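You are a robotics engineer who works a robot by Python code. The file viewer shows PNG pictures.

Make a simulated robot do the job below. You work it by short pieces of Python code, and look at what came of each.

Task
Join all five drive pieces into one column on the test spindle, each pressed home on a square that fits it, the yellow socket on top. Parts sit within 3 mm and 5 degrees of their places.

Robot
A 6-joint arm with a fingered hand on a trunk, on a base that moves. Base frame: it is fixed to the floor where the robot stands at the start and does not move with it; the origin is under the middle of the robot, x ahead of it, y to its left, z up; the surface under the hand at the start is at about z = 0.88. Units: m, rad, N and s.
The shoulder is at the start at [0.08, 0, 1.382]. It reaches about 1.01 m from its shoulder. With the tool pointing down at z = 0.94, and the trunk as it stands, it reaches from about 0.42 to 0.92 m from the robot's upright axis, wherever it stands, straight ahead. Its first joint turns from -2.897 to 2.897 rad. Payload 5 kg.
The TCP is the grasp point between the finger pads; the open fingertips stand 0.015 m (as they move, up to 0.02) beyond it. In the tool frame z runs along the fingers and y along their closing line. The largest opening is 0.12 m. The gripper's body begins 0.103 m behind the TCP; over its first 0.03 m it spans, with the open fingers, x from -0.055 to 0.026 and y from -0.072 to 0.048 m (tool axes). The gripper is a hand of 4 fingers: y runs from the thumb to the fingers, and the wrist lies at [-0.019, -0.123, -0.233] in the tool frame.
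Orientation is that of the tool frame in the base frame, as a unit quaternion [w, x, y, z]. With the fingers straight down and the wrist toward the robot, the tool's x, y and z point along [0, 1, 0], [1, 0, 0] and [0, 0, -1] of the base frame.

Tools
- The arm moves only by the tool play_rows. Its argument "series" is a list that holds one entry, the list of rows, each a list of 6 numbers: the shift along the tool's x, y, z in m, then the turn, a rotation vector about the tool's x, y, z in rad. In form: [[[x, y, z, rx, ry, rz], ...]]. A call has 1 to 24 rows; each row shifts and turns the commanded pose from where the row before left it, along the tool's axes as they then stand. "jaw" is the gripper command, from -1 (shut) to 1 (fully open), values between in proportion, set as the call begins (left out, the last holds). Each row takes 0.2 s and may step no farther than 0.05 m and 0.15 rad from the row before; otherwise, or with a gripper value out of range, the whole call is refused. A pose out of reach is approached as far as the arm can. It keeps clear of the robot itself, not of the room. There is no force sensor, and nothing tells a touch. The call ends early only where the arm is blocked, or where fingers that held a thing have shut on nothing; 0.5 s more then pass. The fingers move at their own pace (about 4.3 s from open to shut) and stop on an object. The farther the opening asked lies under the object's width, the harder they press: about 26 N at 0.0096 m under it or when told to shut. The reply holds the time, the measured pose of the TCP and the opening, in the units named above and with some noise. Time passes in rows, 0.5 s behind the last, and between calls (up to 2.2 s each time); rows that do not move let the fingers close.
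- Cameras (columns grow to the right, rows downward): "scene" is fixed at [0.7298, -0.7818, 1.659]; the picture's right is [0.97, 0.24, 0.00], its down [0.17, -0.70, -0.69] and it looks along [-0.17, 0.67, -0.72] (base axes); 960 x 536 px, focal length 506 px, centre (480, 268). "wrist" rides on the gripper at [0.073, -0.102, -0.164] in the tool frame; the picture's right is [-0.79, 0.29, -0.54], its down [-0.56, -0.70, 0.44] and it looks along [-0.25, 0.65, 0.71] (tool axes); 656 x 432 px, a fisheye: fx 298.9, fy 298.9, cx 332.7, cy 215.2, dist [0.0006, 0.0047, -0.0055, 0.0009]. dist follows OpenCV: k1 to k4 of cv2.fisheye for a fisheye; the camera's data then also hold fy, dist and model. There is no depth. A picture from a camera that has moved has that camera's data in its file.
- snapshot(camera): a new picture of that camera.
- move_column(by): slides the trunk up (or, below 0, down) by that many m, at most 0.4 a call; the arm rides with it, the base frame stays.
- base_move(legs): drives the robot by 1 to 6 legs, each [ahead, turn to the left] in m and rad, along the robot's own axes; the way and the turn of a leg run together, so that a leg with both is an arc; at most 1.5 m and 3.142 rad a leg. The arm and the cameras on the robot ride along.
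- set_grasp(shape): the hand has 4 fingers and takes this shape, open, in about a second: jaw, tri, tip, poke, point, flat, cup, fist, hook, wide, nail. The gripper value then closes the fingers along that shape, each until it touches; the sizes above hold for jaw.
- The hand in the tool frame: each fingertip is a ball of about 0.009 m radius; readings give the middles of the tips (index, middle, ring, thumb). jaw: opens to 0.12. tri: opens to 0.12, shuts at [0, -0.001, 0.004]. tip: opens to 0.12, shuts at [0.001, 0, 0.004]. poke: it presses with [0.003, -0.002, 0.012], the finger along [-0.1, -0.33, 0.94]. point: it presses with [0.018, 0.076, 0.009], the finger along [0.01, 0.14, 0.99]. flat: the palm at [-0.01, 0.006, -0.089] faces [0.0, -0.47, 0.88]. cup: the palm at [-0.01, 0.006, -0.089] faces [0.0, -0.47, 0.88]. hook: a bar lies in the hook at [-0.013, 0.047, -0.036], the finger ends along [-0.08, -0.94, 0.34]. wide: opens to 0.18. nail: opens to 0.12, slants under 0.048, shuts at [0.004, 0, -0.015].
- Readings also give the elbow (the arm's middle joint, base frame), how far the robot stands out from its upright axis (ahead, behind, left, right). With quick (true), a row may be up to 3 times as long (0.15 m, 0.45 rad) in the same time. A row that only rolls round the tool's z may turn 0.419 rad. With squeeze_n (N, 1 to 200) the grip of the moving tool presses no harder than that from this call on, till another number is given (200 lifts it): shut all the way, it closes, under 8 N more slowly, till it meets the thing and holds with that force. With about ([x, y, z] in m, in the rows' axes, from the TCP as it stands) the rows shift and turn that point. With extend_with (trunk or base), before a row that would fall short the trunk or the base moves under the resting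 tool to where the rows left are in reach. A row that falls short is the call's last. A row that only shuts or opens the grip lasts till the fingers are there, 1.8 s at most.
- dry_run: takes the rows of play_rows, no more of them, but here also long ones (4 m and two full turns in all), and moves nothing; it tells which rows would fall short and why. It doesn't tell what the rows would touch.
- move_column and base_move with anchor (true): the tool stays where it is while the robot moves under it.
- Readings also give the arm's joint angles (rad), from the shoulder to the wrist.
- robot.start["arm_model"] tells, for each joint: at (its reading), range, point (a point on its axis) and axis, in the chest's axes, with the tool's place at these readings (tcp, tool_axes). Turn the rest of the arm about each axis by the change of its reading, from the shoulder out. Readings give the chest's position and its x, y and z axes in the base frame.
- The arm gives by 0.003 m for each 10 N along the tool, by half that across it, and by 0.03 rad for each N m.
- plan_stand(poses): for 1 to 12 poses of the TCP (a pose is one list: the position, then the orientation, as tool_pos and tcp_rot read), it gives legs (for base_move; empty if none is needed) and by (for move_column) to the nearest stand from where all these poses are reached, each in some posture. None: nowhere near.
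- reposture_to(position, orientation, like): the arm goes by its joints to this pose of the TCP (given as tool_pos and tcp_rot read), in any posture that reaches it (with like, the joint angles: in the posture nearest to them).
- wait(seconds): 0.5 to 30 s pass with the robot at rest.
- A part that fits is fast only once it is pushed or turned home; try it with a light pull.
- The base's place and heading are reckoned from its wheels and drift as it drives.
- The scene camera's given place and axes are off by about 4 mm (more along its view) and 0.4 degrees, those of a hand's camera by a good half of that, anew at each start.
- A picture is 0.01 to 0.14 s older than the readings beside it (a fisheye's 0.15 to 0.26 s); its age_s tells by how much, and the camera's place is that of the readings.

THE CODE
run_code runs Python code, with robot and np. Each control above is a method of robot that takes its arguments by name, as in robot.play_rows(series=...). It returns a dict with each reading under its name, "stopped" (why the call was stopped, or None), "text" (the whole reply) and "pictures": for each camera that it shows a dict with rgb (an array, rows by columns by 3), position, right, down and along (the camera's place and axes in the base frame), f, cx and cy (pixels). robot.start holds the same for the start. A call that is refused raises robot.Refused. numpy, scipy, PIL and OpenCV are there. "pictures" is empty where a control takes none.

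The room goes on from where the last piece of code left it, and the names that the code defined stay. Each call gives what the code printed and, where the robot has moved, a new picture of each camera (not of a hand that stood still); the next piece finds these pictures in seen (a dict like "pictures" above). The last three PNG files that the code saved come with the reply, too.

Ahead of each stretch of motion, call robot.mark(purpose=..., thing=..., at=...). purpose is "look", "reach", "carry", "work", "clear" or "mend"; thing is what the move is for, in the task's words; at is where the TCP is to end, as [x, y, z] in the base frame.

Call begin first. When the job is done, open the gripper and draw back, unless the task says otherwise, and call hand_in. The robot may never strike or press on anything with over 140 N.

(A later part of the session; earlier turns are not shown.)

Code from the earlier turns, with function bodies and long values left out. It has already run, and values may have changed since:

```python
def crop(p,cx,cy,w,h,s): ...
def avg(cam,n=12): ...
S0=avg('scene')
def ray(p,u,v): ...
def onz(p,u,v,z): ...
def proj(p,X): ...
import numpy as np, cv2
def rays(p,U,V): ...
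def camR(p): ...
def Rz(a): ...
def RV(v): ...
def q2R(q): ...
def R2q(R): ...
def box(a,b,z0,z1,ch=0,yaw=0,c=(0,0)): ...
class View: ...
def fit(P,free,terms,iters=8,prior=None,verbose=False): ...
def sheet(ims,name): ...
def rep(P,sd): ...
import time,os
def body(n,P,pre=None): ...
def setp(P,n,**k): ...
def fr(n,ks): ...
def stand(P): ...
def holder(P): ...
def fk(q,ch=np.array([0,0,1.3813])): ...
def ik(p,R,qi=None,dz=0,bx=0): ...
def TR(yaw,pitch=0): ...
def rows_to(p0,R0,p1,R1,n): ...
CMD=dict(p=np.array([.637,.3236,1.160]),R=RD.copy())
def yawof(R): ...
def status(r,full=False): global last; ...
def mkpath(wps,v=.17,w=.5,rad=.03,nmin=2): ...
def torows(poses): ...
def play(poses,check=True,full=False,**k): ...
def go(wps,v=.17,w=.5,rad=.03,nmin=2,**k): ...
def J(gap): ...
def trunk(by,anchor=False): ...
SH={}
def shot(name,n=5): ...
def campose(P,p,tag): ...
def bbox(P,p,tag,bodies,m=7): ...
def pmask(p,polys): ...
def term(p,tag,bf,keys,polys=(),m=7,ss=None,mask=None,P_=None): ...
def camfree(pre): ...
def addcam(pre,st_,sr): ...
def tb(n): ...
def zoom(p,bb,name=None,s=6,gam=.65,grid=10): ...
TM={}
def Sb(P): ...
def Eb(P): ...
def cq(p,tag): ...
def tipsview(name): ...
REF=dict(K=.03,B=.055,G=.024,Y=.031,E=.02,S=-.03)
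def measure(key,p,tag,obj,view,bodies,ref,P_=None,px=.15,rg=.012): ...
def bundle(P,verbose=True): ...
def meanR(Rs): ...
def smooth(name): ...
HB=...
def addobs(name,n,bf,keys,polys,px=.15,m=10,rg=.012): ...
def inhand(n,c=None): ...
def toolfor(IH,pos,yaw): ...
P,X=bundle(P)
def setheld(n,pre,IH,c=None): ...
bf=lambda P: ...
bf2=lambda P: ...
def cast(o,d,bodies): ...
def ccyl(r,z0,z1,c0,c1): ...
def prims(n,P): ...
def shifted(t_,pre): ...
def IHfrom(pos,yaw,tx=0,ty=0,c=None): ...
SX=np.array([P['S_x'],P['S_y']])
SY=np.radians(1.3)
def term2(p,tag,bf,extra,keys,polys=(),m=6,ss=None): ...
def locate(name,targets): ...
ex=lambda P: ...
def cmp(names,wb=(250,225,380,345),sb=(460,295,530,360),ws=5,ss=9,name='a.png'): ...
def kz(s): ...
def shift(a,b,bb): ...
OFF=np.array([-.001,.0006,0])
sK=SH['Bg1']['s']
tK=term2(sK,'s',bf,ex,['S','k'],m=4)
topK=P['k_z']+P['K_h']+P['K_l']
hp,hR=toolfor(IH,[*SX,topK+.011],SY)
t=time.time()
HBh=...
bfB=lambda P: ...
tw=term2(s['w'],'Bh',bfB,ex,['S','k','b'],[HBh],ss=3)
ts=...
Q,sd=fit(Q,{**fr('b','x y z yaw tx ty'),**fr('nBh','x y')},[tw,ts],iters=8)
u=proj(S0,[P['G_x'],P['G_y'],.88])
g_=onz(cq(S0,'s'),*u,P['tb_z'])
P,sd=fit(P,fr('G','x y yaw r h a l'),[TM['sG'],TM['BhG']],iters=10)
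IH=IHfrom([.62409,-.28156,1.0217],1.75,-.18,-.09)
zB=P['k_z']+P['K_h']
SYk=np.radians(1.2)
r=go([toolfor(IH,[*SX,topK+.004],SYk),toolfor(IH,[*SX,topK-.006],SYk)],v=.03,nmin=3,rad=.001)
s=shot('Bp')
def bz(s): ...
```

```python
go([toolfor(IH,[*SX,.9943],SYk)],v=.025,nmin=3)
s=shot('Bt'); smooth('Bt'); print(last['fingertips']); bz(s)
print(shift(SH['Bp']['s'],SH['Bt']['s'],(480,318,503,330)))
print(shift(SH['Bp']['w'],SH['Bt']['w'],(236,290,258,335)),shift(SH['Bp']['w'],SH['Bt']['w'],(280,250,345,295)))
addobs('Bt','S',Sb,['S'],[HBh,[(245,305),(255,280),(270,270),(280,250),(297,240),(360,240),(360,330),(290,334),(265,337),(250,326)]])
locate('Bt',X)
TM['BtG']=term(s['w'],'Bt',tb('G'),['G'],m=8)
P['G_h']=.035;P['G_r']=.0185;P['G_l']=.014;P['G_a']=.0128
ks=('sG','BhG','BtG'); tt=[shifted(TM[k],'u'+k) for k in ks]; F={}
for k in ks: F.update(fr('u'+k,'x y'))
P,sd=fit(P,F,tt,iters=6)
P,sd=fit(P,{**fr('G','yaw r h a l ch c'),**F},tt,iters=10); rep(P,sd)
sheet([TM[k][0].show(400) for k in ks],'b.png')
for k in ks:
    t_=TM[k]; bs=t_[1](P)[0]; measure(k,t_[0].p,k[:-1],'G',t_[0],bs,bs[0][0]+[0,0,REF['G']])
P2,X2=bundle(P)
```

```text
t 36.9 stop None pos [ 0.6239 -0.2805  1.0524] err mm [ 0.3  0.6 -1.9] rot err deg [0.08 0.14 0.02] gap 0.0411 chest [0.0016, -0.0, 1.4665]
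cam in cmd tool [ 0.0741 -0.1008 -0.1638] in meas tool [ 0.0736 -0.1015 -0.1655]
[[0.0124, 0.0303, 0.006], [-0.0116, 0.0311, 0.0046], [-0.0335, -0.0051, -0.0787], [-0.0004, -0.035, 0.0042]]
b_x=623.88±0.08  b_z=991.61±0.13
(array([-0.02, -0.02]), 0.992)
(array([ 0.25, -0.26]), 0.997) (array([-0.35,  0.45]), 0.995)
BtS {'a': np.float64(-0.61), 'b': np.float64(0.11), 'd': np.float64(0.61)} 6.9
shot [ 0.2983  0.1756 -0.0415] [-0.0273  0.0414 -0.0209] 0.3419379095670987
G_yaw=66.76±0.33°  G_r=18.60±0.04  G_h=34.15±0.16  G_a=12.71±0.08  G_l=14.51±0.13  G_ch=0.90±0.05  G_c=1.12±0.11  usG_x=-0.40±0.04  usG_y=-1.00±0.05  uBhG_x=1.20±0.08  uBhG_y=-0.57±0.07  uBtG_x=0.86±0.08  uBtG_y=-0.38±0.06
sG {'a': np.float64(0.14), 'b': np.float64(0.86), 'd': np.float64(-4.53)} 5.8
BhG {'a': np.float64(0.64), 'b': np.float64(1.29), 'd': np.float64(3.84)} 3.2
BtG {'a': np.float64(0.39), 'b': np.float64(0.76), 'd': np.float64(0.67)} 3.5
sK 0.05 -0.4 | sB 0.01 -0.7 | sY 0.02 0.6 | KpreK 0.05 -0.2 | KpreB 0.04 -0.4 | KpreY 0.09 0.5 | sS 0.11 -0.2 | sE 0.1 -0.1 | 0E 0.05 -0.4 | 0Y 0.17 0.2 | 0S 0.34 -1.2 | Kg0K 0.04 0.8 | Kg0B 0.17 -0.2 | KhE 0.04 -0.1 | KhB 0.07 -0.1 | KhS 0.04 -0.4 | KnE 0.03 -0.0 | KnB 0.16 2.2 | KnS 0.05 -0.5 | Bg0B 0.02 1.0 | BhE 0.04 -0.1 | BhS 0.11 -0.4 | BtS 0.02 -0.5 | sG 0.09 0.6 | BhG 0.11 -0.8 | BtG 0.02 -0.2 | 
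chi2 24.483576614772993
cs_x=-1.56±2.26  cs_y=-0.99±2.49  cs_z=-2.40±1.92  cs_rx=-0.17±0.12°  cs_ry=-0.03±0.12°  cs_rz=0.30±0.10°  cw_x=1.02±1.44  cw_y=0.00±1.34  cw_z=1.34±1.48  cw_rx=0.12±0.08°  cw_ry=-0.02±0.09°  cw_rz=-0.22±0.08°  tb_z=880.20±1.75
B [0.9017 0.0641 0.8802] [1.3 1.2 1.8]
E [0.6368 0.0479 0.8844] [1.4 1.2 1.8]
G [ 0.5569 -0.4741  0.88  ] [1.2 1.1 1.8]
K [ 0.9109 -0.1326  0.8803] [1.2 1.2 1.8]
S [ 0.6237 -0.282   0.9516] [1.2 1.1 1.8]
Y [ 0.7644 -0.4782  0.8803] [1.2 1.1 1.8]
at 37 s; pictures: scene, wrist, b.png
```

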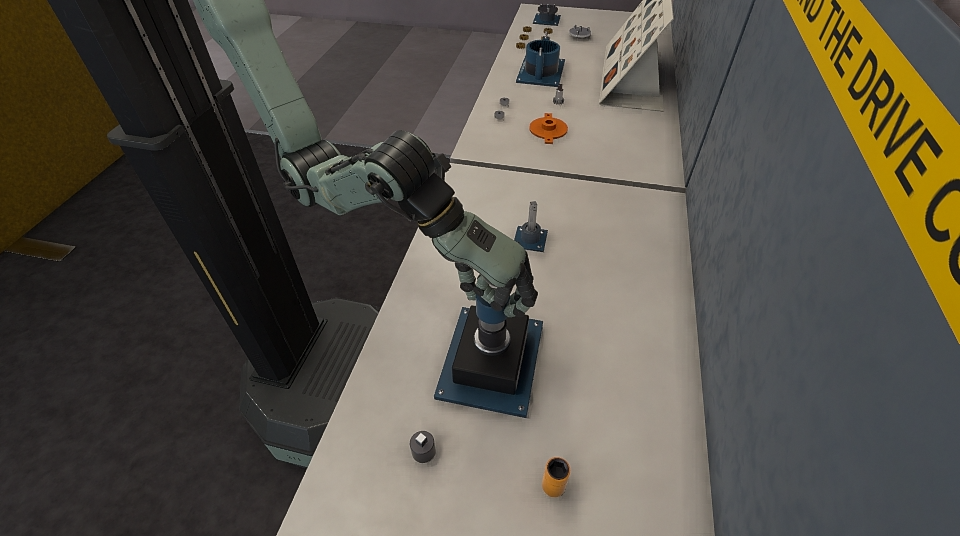

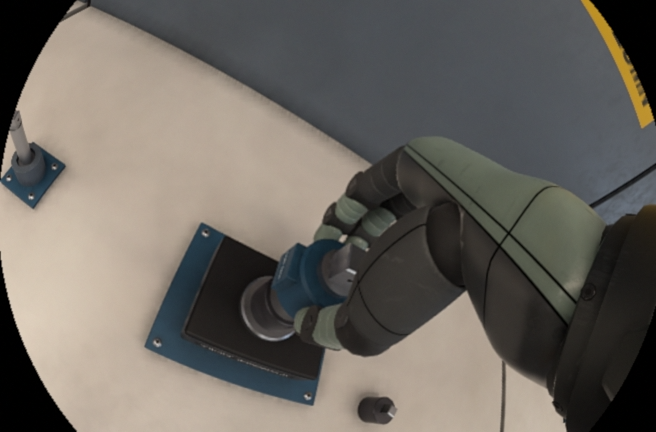

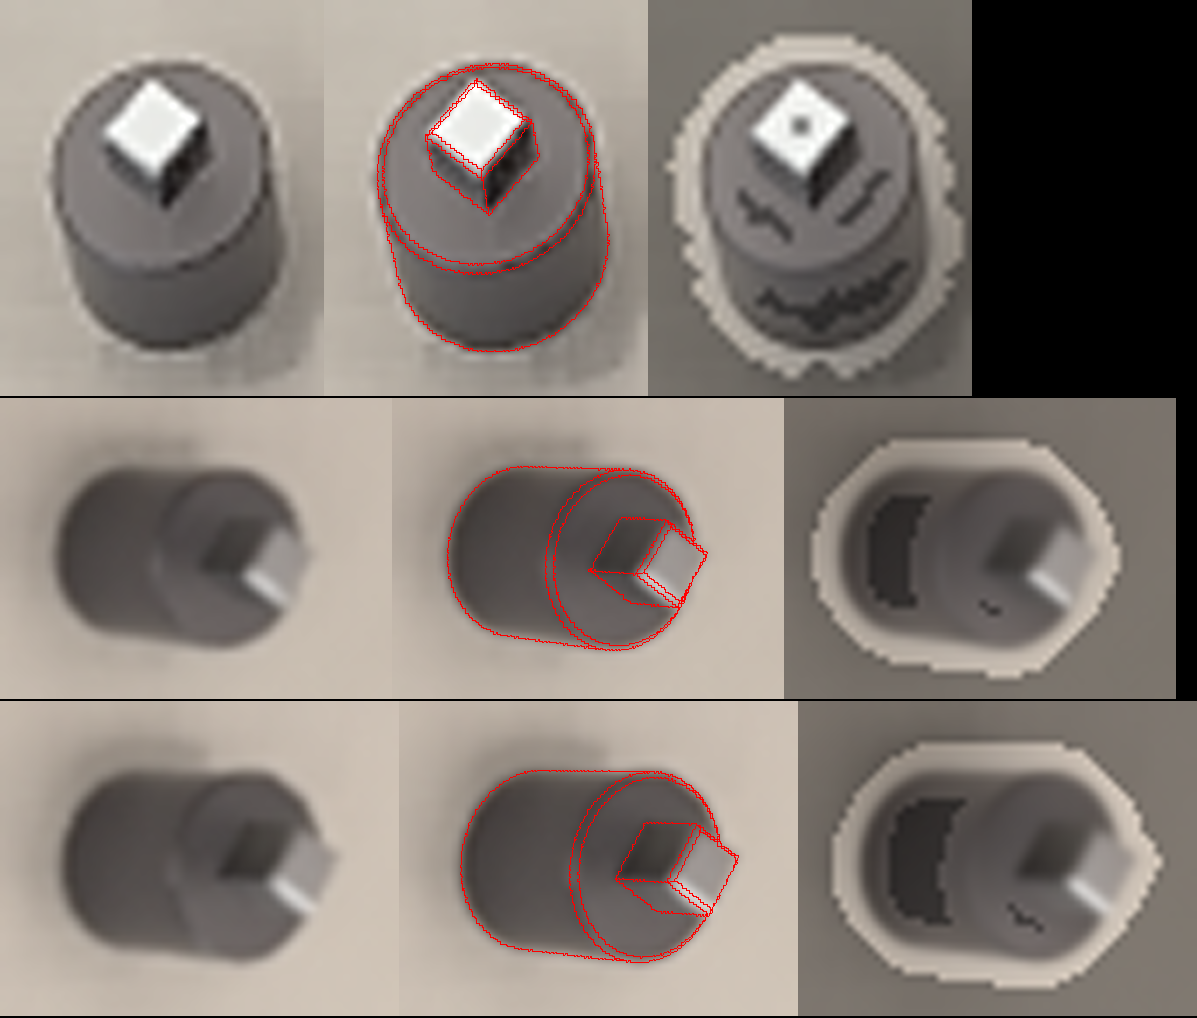

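```python
setp(P,'G',x=.5572,y=-.4740,z=P['tb_z']); P['G_yaw']=np.radians(66.8-90)
Rg=TR(-35); g=np.array([P['G_x'],P['G_y'],.908])-Rg@OFF; print(ik(g,Rg,dz=.085))
robot.mark(purpose='clear',thing='blue drive piece',at=list(CMD['p']))
play([(CMD['p'],CMD['R'])],jaw=J(.058))
robot.mark(purpose='reach',thing='grey drive piece',at=list(g))
up=CMD['p']+[0,0,.068]
go([(up,None),(up+[-.02,-.06,0],TR(-13)),(g+[0,0,.08],Rg),(g,None)],v=.16,rad=.025)
s=shot('Gg0'); smooth('Gg0'); print(last['fingertips'])
sheet([zoom(s['w'],(260,200,410,370),s=5),zoom(s['s'],(460,265,530,360),s=8)],'a.png')
```

```text
(array([ 0.8523,  0.456 ,  0.    ,  1.2957,  0.16  , -1.1252, -0.2637]), np.float64(7.415847852803357e-11), np.float64(0.8819124435541603), array([ 0.2208, -0.1612,  1.1179]))
t 38.4 stop None pos [ 0.6225 -0.2796  1.0544] err mm [-1.1  1.5  0.1] rot err deg [-0.01  0.06 -0.14] gap 0.058 chest [-0.0003, -0.0006, 1.4661]
t 41.8 stop None pos [ 0.5566 -0.4736  0.9076] err mm [-0.7 -0.8 -0.4] rot err deg [-0.1  -0.05 -0.23] gap 0.0579 chest [-0.0002, -0.0006, 1.4661]
cam in cmd tool [ 0.0731 -0.1037 -0.164 ] in meas tool [ 0.0736 -0.1035 -0.1647]
[[0.0123, 0.0381, 0.005], [-0.0119, 0.0392, 0.005], [-0.0331, -0.0081, -0.0658], [-0.0003, -0.039, 0.0038]]
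at 42 s; pictures: scene, wrist, a.png
```

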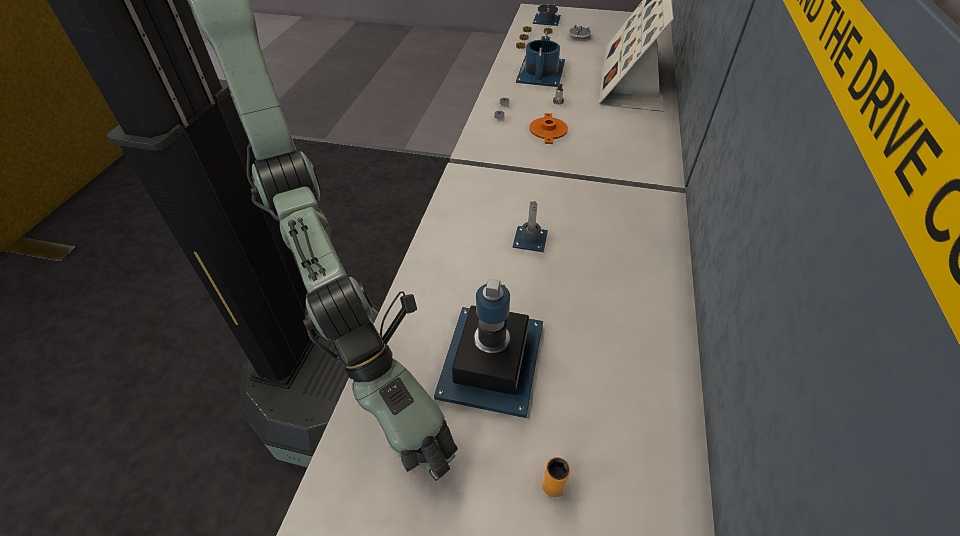

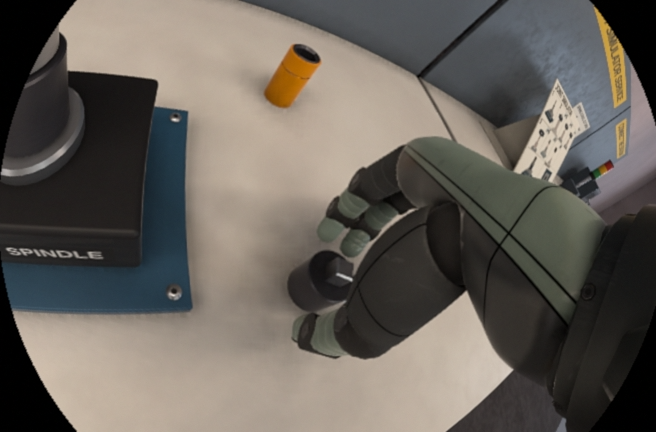

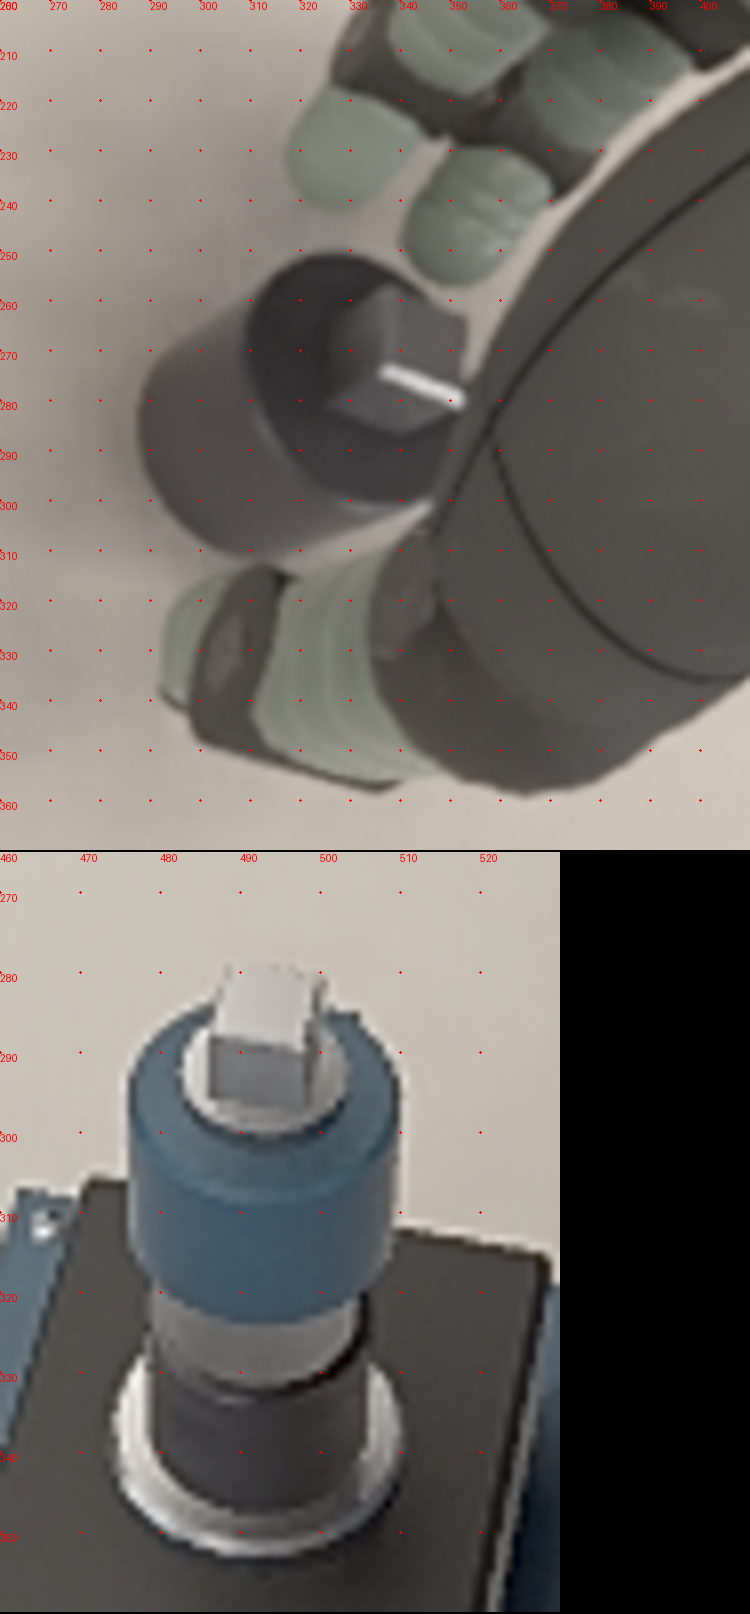

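```python
HG0=HB+[(290,322),(300,313),(315,314),(335,309),(344,302),(353,279),(360,262),(345,257),(338,245),(320,243),(314,228)]
addobs('Gg0','G',tb('G'),['G'],[HG0]); imY=addobs('Gg0','Y',tb('Y'),['Y'],[])
ks=('sG','BhG','BtG','Gg0G'); tt=[shifted(TM[k],'u'+k) for k in ks]; F={}
for k in ks: F.update(fr('u'+k,'x y'))
P,sd=fit(P,fr('uGg0G','x y'),tt[3:],iters=6)
P,sd=fit(P,{**fr('G','yaw r h a l ch c'),**F},tt,iters=10); rep(P,sd)
tB=term2(s['s'],'s',bfB,ex,['S','k','b'],m=4)
Q,sd=fit(P,fr('b','x z yaw ty'),[tB],iters=8); rep(Q,sd)
sheet([tt[3][0].show(400),tB[0].show(500),imY],'b.png')
play([(CMD['p'],CMD['R'])],jaw=-1); print(last['fingertips'])
s=shot('Gg1'); smooth('Gg1')
sheet([np.hstack([zoom(SH[k]['w'],(270,225,380,335),s=6) for k in('Gg0','Gg1')])],'a.png')
```

```text
Gg0G {'a': np.float64(-0.48), 'b': np.float64(1.64), 'd': np.float64(0.13)} 5.4
Gg0Y {'a': np.float64(-0.88), 'b': np.float64(2.2), 'd': np.float64(-4.62)} 6.9
G_yaw=-23.72±0.19°  G_r=18.56±0.03  G_h=33.96±0.12  G_a=12.81±0.04  G_l=14.91±0.09  G_ch=1.14±0.03  G_c=1.15±0.08  usG_x=-0.55±0.04  usG_y=-1.20±0.05  uBhG_x=1.02±0.07  uBhG_y=-0.34±0.07  uBtG_x=0.66±0.07  uBtG_y=-0.13±0.06  uGg0G_x=1.72±0.05  uGg0G_y=-0.45±0.03
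b_x=623.93±0.03  b_z=991.60±0.05  b_yaw=1.69±0.25°  b_ty=-0.08±0.05°
t 43.7 stop None pos [ 0.5559 -0.4717  0.9082] err mm [-1.4  1.1  0.2] rot err deg [-0.2  -0.11 -0.23] gap 0.027 chest [-0.0003, -0.0006, 1.4661]
[[0.0115, 0.0193, 0.0049], [-0.0122, 0.0219, 0.0036], [-0.0335, -0.0079, -0.0715], [0.0003, -0.026, 0.0036]]
cam in cmd tool [ 0.0739 -0.1035 -0.1642] in meas tool [ 0.0731 -0.1014 -0.1645]
at 44 s; pictures: scene, wrist, b.png, a.png
```

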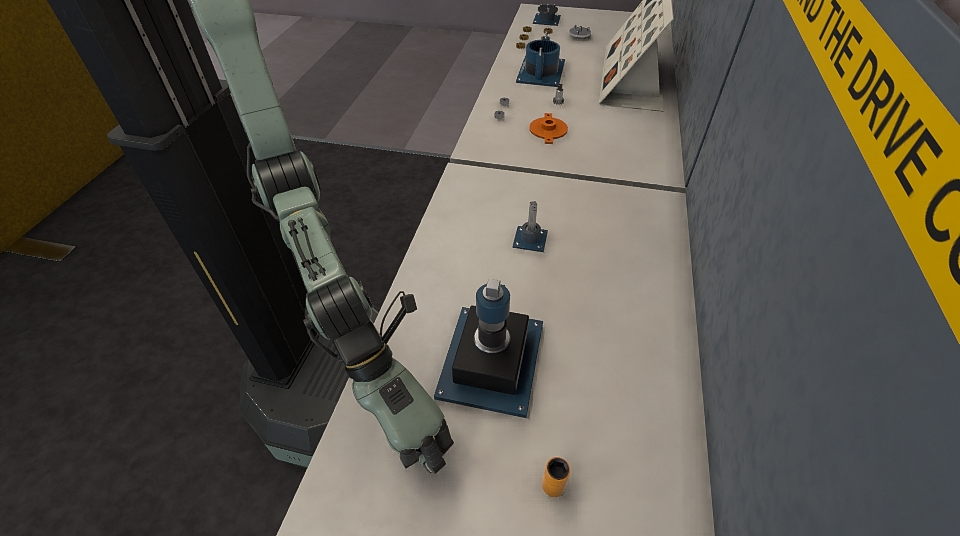

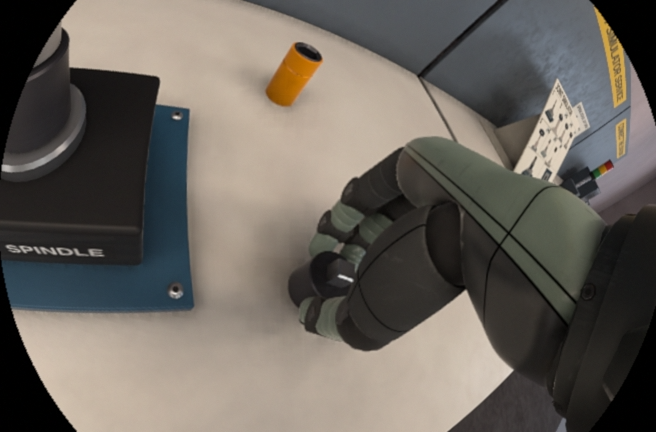

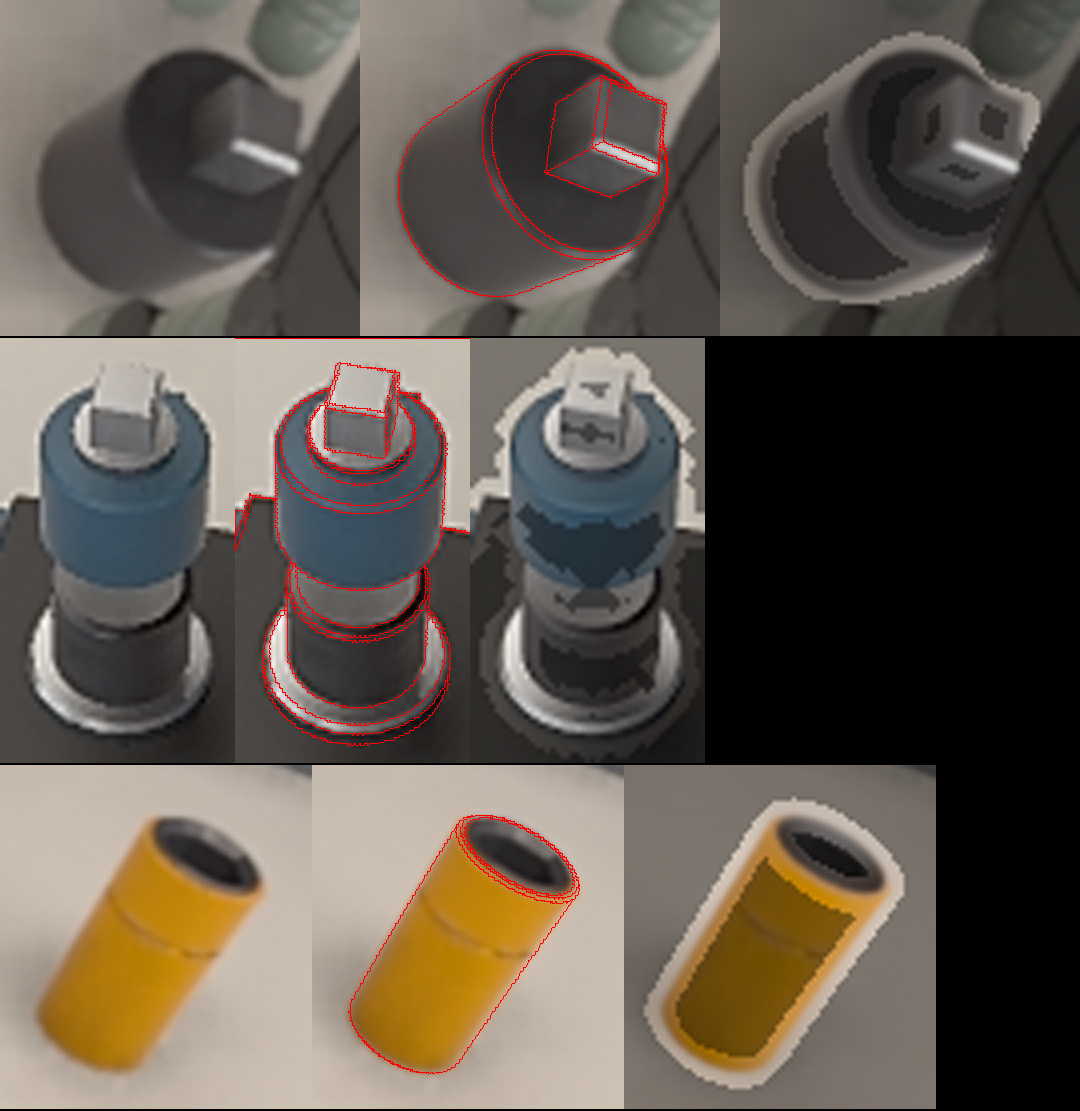

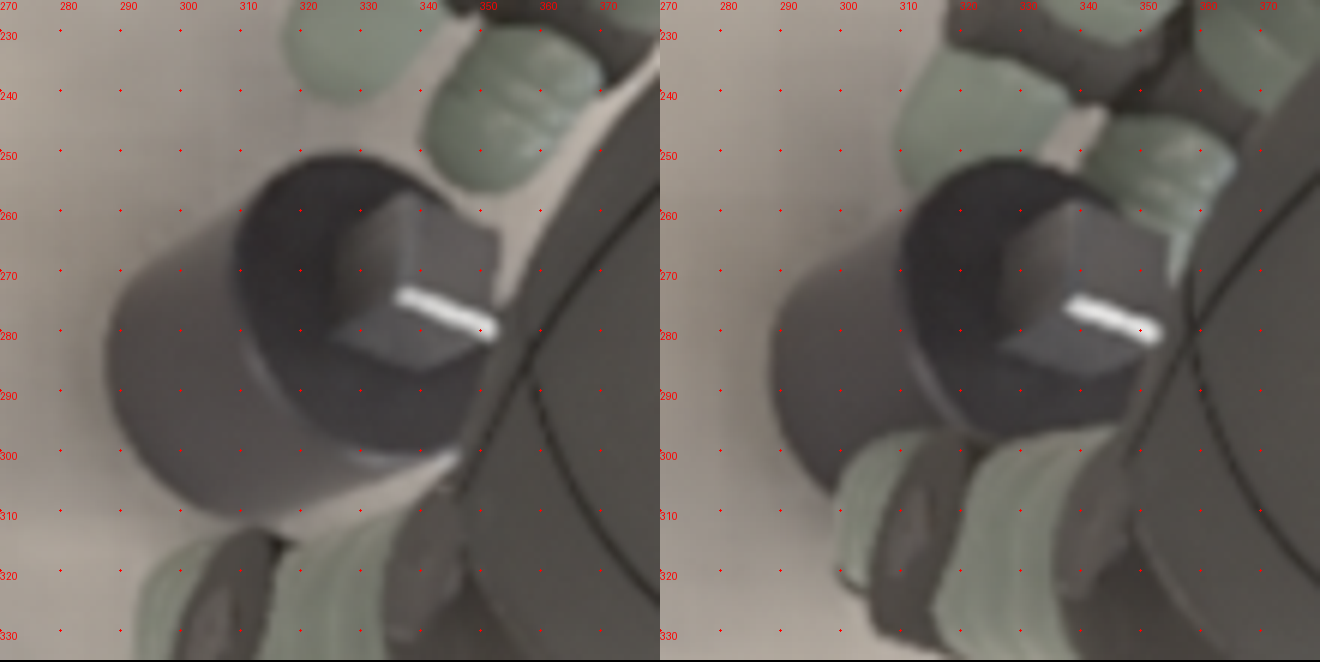

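```python
setp(P,'b',z=.9916,yaw=np.radians(1.5)); zG=P['b_z']+P['B_h']; topB=zG+P['B_l']; SYb=np.radians(1.4)
HG=HB[:-2]+[(301,334),(297,322),(297,308),(302,298),(312,294),(323,295),(345,293),(354,277),(355,264),(344,260),(335,255),(322,255),(312,260),(306,250),(314,228)]
setp(P,'g',x=P['G_x'],y=P['G_y'],z=P['tb_z'],yaw=P['G_yaw'],tx=0,ty=0)
t_=term(s['w'],'Gg1',lambda P:[body('G',P,'g')],['g'],[HG])
Q,sd=fit(P,fr('g','x y yaw'),[t_],iters=8); rep(Q,sd)
IH=IHfrom([Q['g_x'],Q['g_y'],Q['g_z']],np.degrees(Q['g_yaw'])); print(IH[0])
hp,hR=toolfor(IH,[*SX,topB+.010],SYb); print(hp,ik(hp,hR,dz=.17))
robot.mark(purpose='carry',thing='grey drive piece',at=list(hp-[0,0,.030]))
trunk(.085)
go([(hp+[-.035,-.10,.02],TR(-17)),(hp+[0,0,.02],hR),(hp,None)],v=.15,rad=.04)
s=shot('Gh'); smooth('Gh'); print(last['fingertips'])
sheet([zoom(s['w'],(220,215,390,360),s=6),zoom(s['s'],(450,235,545,340),s=8)],'a.png')
```

```text
g_x=557.31±0.07  g_y=-474.10±0.14  g_yaw=-21.40±0.66°
[-0.001   0.0007  0.0272]
[ 0.6235 -0.2806  1.1239] (array([ 0.5778,  0.415 ,  0.    ,  1.764 ,  0.2163, -1.566 , -0.2972]), np.float64(1.4439498796834578e-08), np.float64(0.44112159646891147), array([ 0.2471, -0.1091,  1.1944]))
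t 45.2 stop None pos [ 0.5564 -0.4722  0.9923] err mm [-0.9  0.6 -0.7] rot err deg [-0.1  -0.05 -0.23] gap 0.0263 chest [0.0002, -0.0006, 1.551]
t 48.4 stop None pos [ 0.622  -0.2805  1.123 ] err mm [-1.5  0.1 -0.9] rot err deg [0.09 0.07 0.03] gap 0.0264 chest [0.0007, 0.0012, 1.551]
cam in cmd tool [ 0.0735 -0.1032 -0.1648] in meas tool [ 0.0739 -0.1019 -0.1654]
[[0.0109, 0.0206, 0.0048], [-0.0122, 0.0219, 0.0036], [-0.0332, -0.0044, -0.0773], [0.0003, -0.026, 0.0036]]
at 48 s; pictures: scene, wrist, a.png
```

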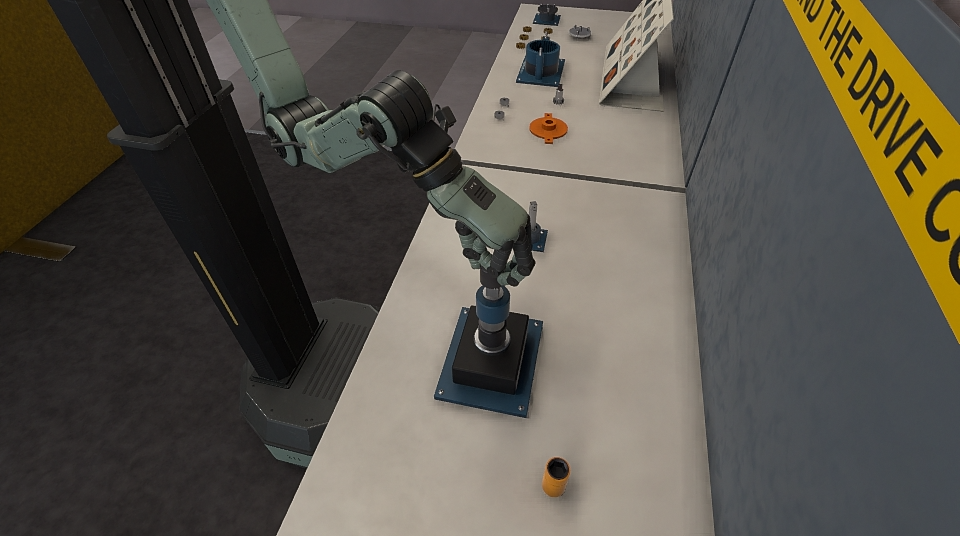

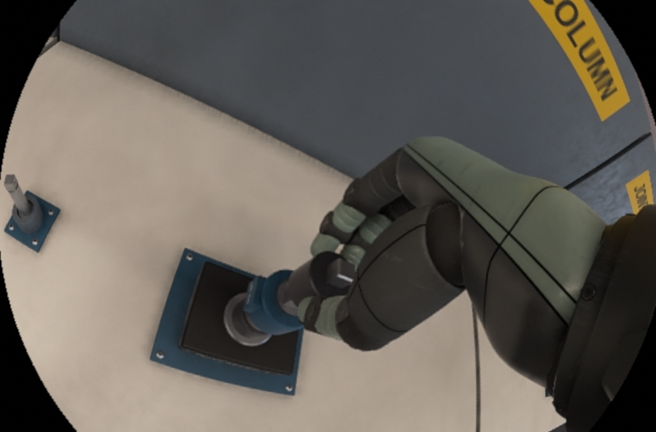

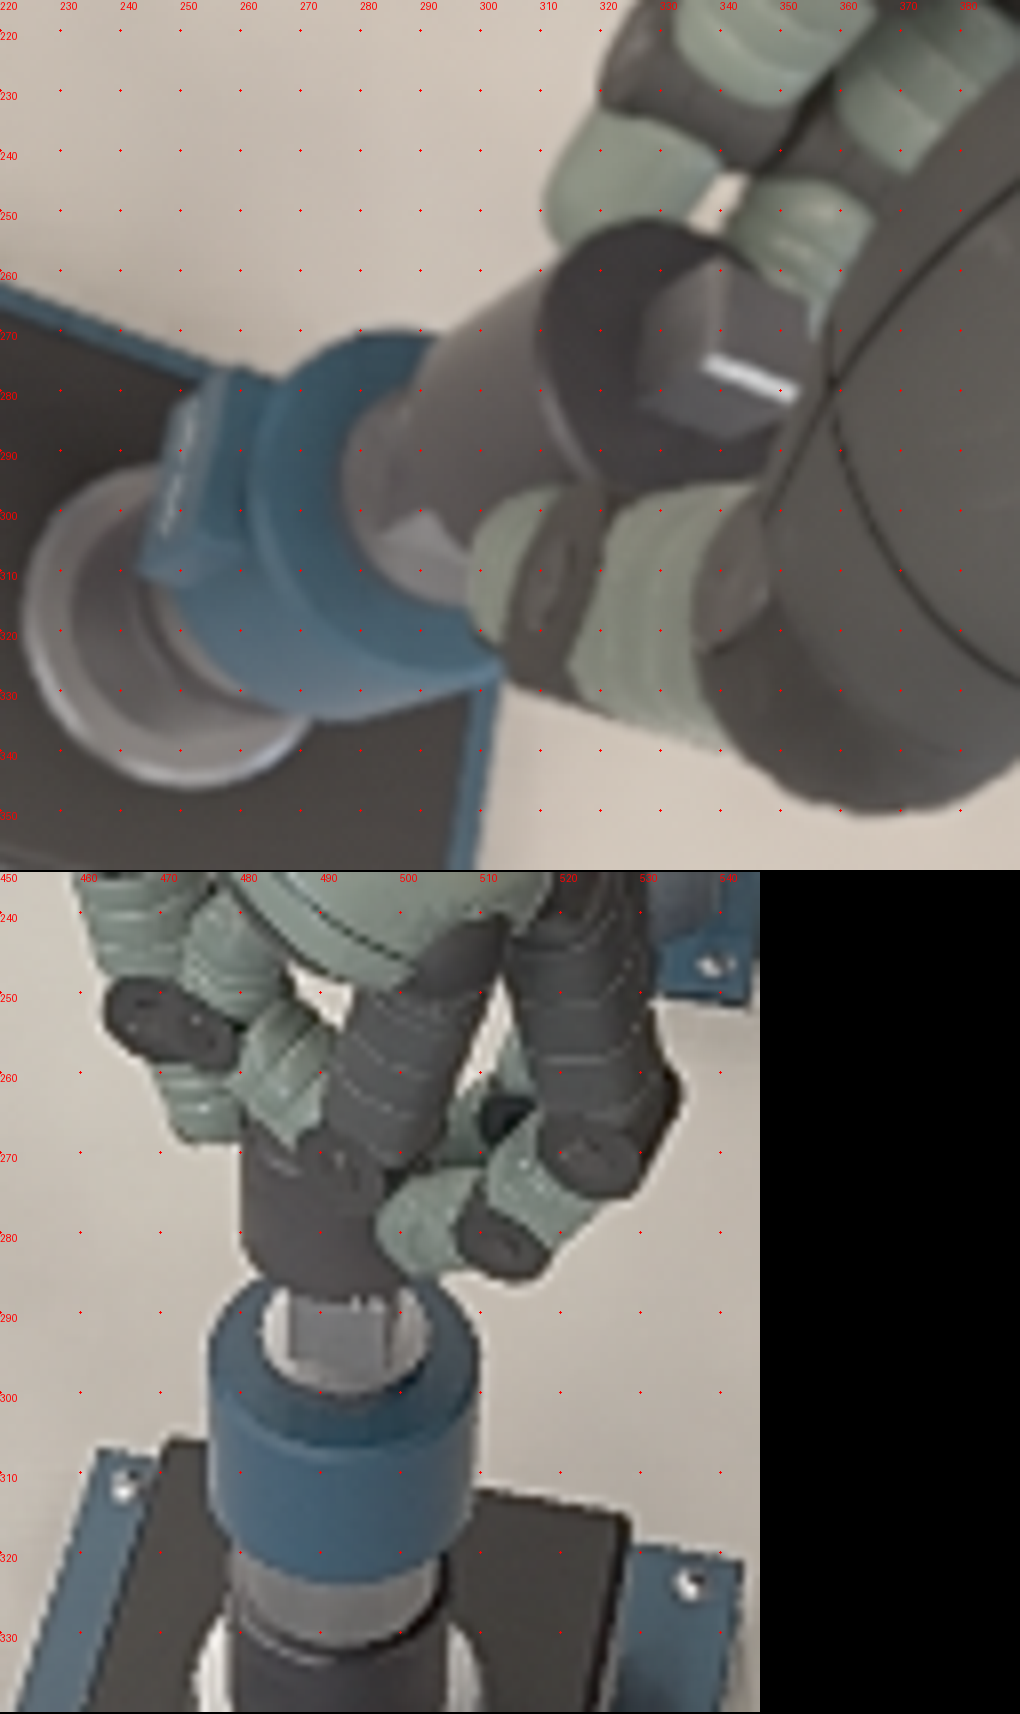

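```python
addobs('Gh','E',Eb,['E'],[]);addobs('Gh','S',Sb,['S'],[HG,[(229,315),(240,296),(248,278),(258,273),(285,265),(310,250),(360,250),(360,330),(300,332),(275,338),(250,339),(235,330)]])
locate('Gh',X)
setheld('G','g',IH)
bfG=lambda P:[body('B',P,'b'),body('G',P,'g')]
exG=lambda P:[body('K',P,'k')]+Sb(P)
tw=term2(s['w'],'Gh',bfG,exG,['b','g'],[HG],ss=3)
ts=term2(s['s'],'s',bfG,exG,['b','g'],[[(460,230),(460,270),(480,270),(487,271),(497,274),(496,280),(500,286),(520,288),(520,230)]],m=4)
P,sd=fit(P,{**fr('g','x y z yaw'),**fr('nGh','x y')},[tw,ts],iters=10); rep(P,sd); print([t_[0].rms for t_ in (tw,ts)])
Q,sd=fit(P,{**fr('g','x y z yaw tx ty')},[tw,ts],iters=10); rep(Q,sd); print([t_[0].rms for t_ in (tw,ts)])
sheet([t_[0].show(500) for t_ in(tw,ts)],'a.png'); print(SX)
print(shift(SH['Gg0']['w'],s['w'],(332,270,354,284)),shift(SH['Gg0']['w'],s['w'],(304,262,322,292)),shift(SH['Gg1']['w'],s['w'],(332,270,354,284)))
```

```text
GhE {'a': np.float64(-0.35), 'b': np.float64(0.38), 'd': np.float64(1.07)} 5.3
GhS {'a': np.float64(0.49), 'b': np.float64(0.68), 'd': np.float64(1.68)} 6.7
shot [ 0.4247 -0.3954 -0.1711] [ 0.098   0.0049 -0.0447] 1.194917598739413
g_x=623.45±0.08  g_y=-281.20±0.07  g_z=1094.78±0.13  g_yaw=0.11±0.22°  nGh_x=0.19±0.04  nGh_y=-0.13±0.03
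[np.float64(3.805796372994092), np.float64(9.309519098852729)]
g_x=622.54±0.08  g_y=-280.58±0.08  g_z=1095.33±0.11  g_yaw=-0.28±0.23°  g_tx=0.54±0.11°  g_ty=0.78±0.11°
[np.float64(3.704066657406025), np.float64(9.871926394837304)]
[ 0.624  -0.2818]
(array([0.28, 0.94]), 0.967) (array([0.99, 0.91]), 0.962) (array([-0.62, -0.16]), 0.986)
at 48 s; pictures: a.png
```

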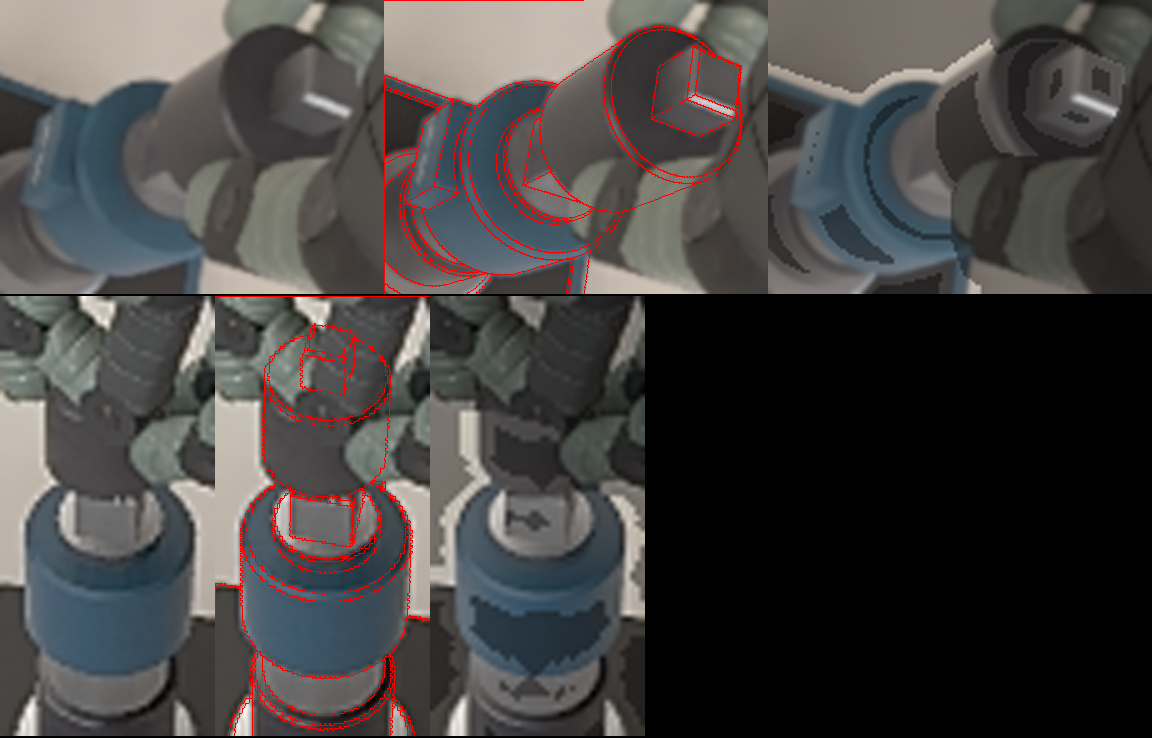

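```python
IH=IHfrom([.6231,-.2809,1.0951],-.2,.25,.35)
robot.mark(purpose='work',thing='grey drive piece',at=list(toolfor(IH,[*SX,zG],SYb)[0]))
r=go([toolfor(IH,[*SX,topB+.003],SYb),toolfor(IH,[*SX,topB-.006],SYb)],v=.025,nmin=3,rad=.001)
if r['tool_pos'][2]-CMD['p'][2]<.002:
    go([toolfor(IH,[*SX,zG-.0065],SYb)],v=.025,nmin=3)
s=shot('Gp'); smooth('Gp'); print(last['fingertips'])
cmp(['Gh','Gp'],wb=(230,225,370,350),sb=(460,250,530,330))
setp(P,'g',x=SX[0],y=SX[1],z=zG,yaw=SYb,tx=0,ty=0)
def gz(s):
    ts=term2(s['s'],'s',bfG,exG,['g','b'],[np.array([(460,210),(460,270),(480,270),(487,271),(497,274),(496,280),(500,286),(520,288),(520,210)])+[0,13]],m=4)
    Q,sd=fit(P,fr('g','x z'),[ts],iters=8); rep(Q,sd); return ts[0].show(500)
print(zG); sheet([gz(s)],'b.png')
```

```text
t 49.7 stop None pos [ 0.6247 -0.2815  1.1095] err mm [ 0.5 -0.1 -0.1] rot err deg [ 0.03 -0.11 -0.27] gap 0.0243 chest [0.0008, 0.001, 1.551]
t 51.2 stop None pos [ 0.6234 -0.281   1.0974] err mm [-0.8  0.4  8.5] rot err deg [-0.16 -0.42 -0.36] gap 0.0244 chest [-0.0004, 0.0008, 1.5528]
cam in cmd tool [ 0.076  -0.1018 -0.1712] in meas tool [ 0.075  -0.1002 -0.1635]
[[0.0117, 0.0199, 0.0053], [-0.012, 0.0221, 0.0057], [-0.0332, -0.0044, -0.0773], [-0.0014, -0.0263, 0.0033]]
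1.066509390698109
g_x=623.45±0.11  g_z=1066.31±0.22
at 51 s; pictures: scene, wrist, a.png, b.png
```

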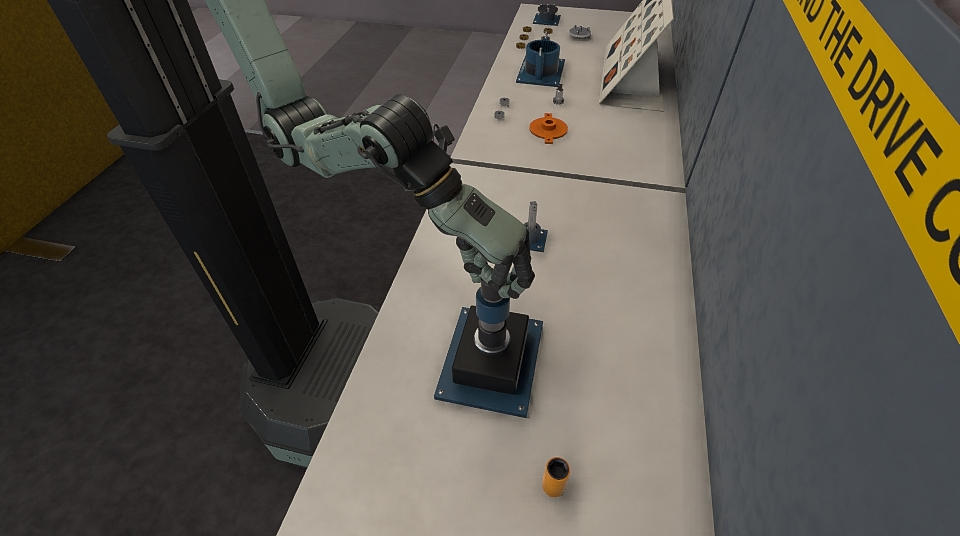

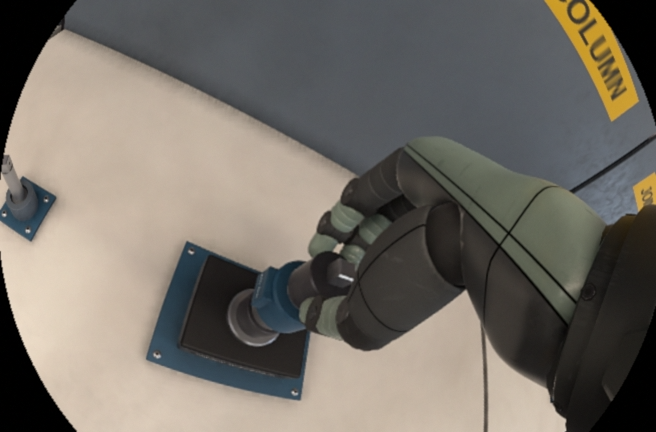

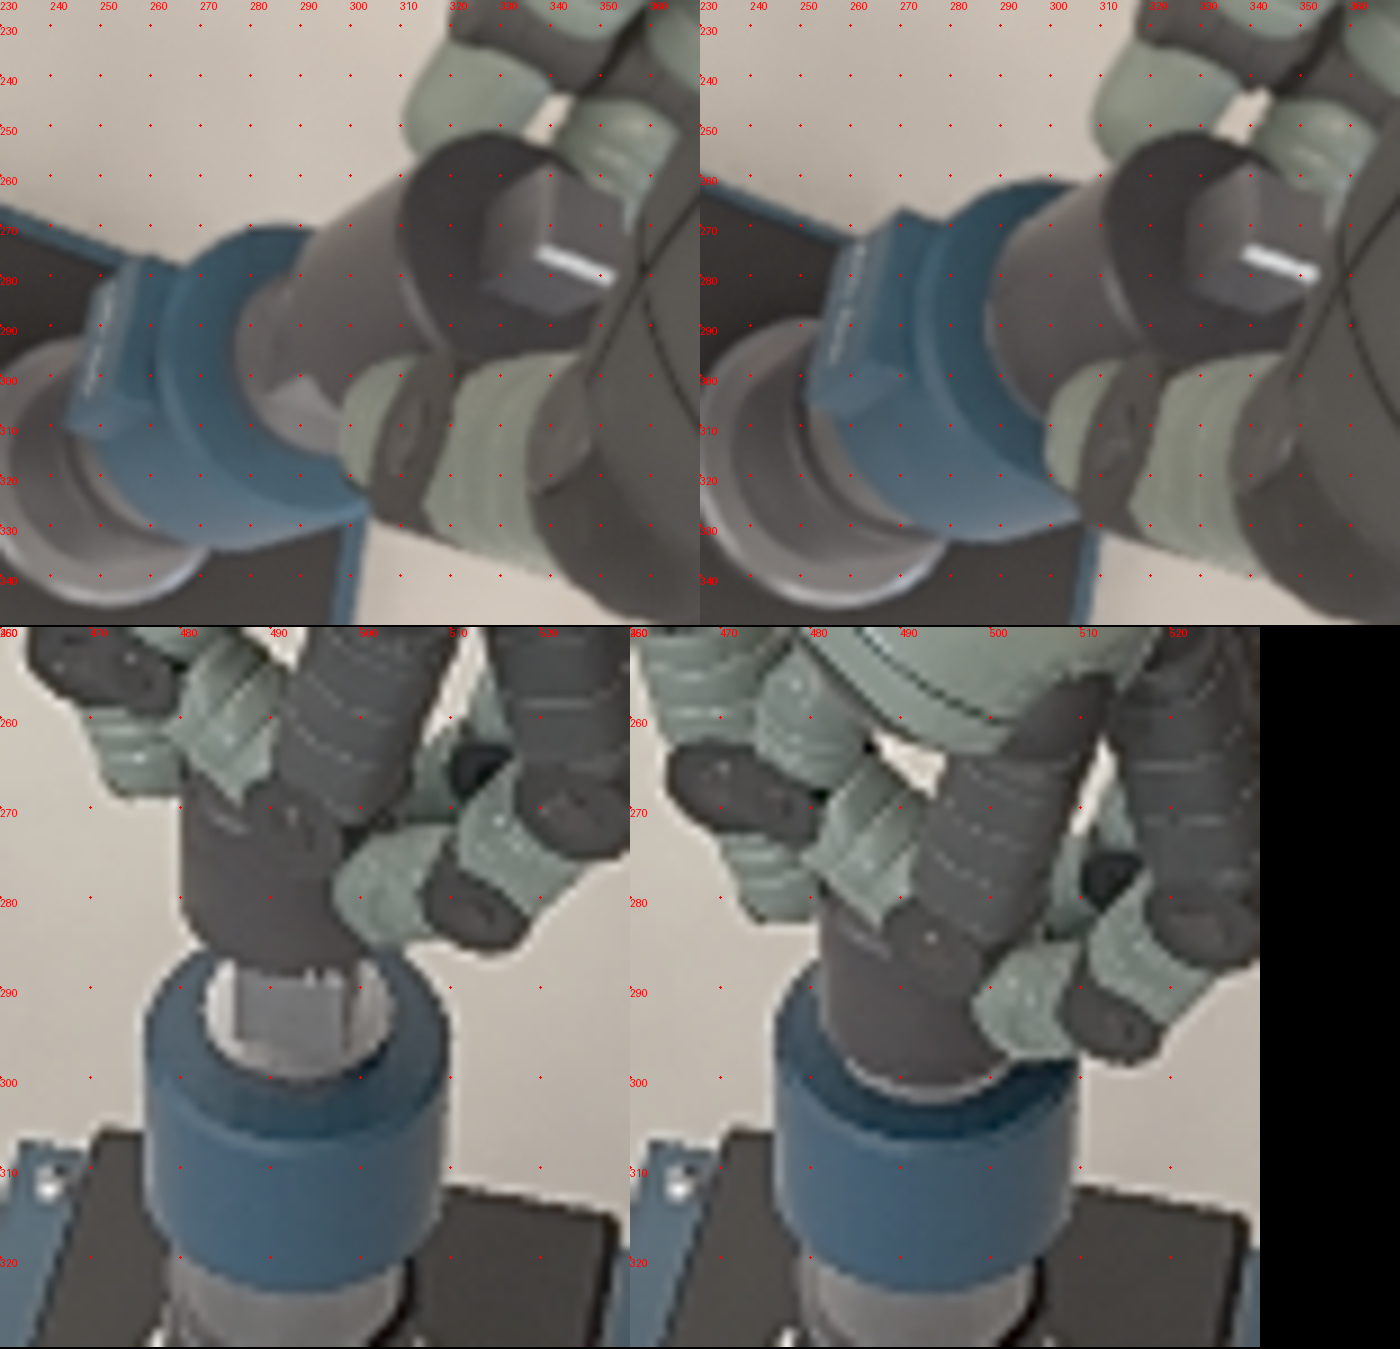

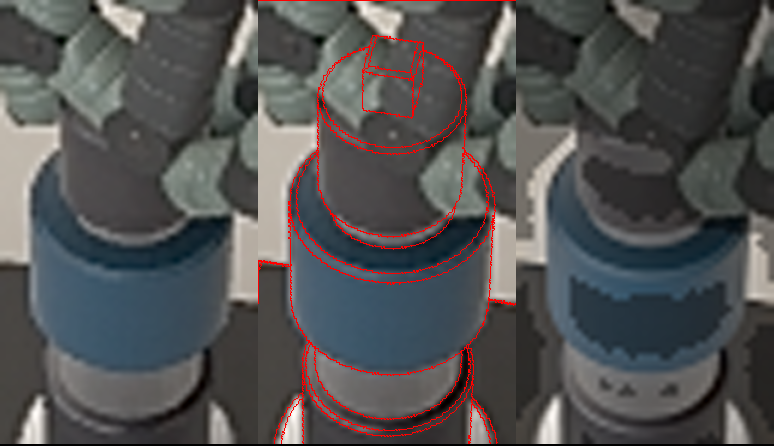

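```python
go([toolfor(IH,[*SX,zG+.0028],SYb)],v=.025,nmin=3)
s=shot('Gt'); smooth('Gt'); gz(s)
print(shift(SH['Gp']['s'],SH['Gt']['s'],(480,292,496,304)))
print(shift(SH['Gp']['w'],SH['Gt']['w'],(248,265,283,325)),shift(SH['Gp']['w'],SH['Gt']['w'],(305,262,354,290)))
ks=('sE','KhE','KnE','BhE','GhE'); tt=[shifted(TM[k],'u'+k) for k in ks]; F={}
for k in ks: F.update(fr('u'+k,'x y'))
setp(P,'E',a=.0128,l=.0149,ch=.0011,tx=0,ty=0)
P,sd=fit(P,{**fr('E','x y yaw r h tx ty'),**fr('H','r h'),**F},tt,iters=8); rep(P,sd); print(P['H_x'],P['H_y'])
sheet([t_[0].show(350) for t_ in tt],'a.png')
```

```text
t 51.9 stop None pos [ 0.6233 -0.2812  1.0967] err mm [-0.9  0.2 -1.5] rot err deg [ 0.11 -0.2  -0.36] gap 0.0243 chest [0.0008, 0.0001, 1.5513]
cam in cmd tool [ 0.0735 -0.1027 -0.164 ] in meas tool [ 0.0732 -0.1017 -0.1656]
g_x=623.70±0.12  g_z=1066.40±0.24
(array([-0.02, -0.02]), 0.999)
(array([ 0.09, -0.34]), 0.995) (array([-0.3 ,  0.15]), 0.996)
E_x=637.61±0.07  E_y=48.73±0.13  E_yaw=27.98±0.53°  E_r=8.24±0.03  E_h=86.21±0.11  E_tx=0.22±0.10°  E_ty=-0.19±0.06°  H_r=20.91±0.17  H_h=33.99±0.25  usE_x=-0.02±0.05  usE_y=-0.06±0.06  uKhE_x=0.03±0.05  uKhE_y=-0.04±0.04  uKnE_x=0.10±0.05  uKnE_y=-0.08±0.04  uBhE_x=0.28±0.07  uBhE_y=0.02±0.04  uGhE_x=0.24±0.07  uGhE_y=-0.42±0.04
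0.6374215468759236 0.04872944746646889
at 52 s; pictures: scene, wrist, a.png
```

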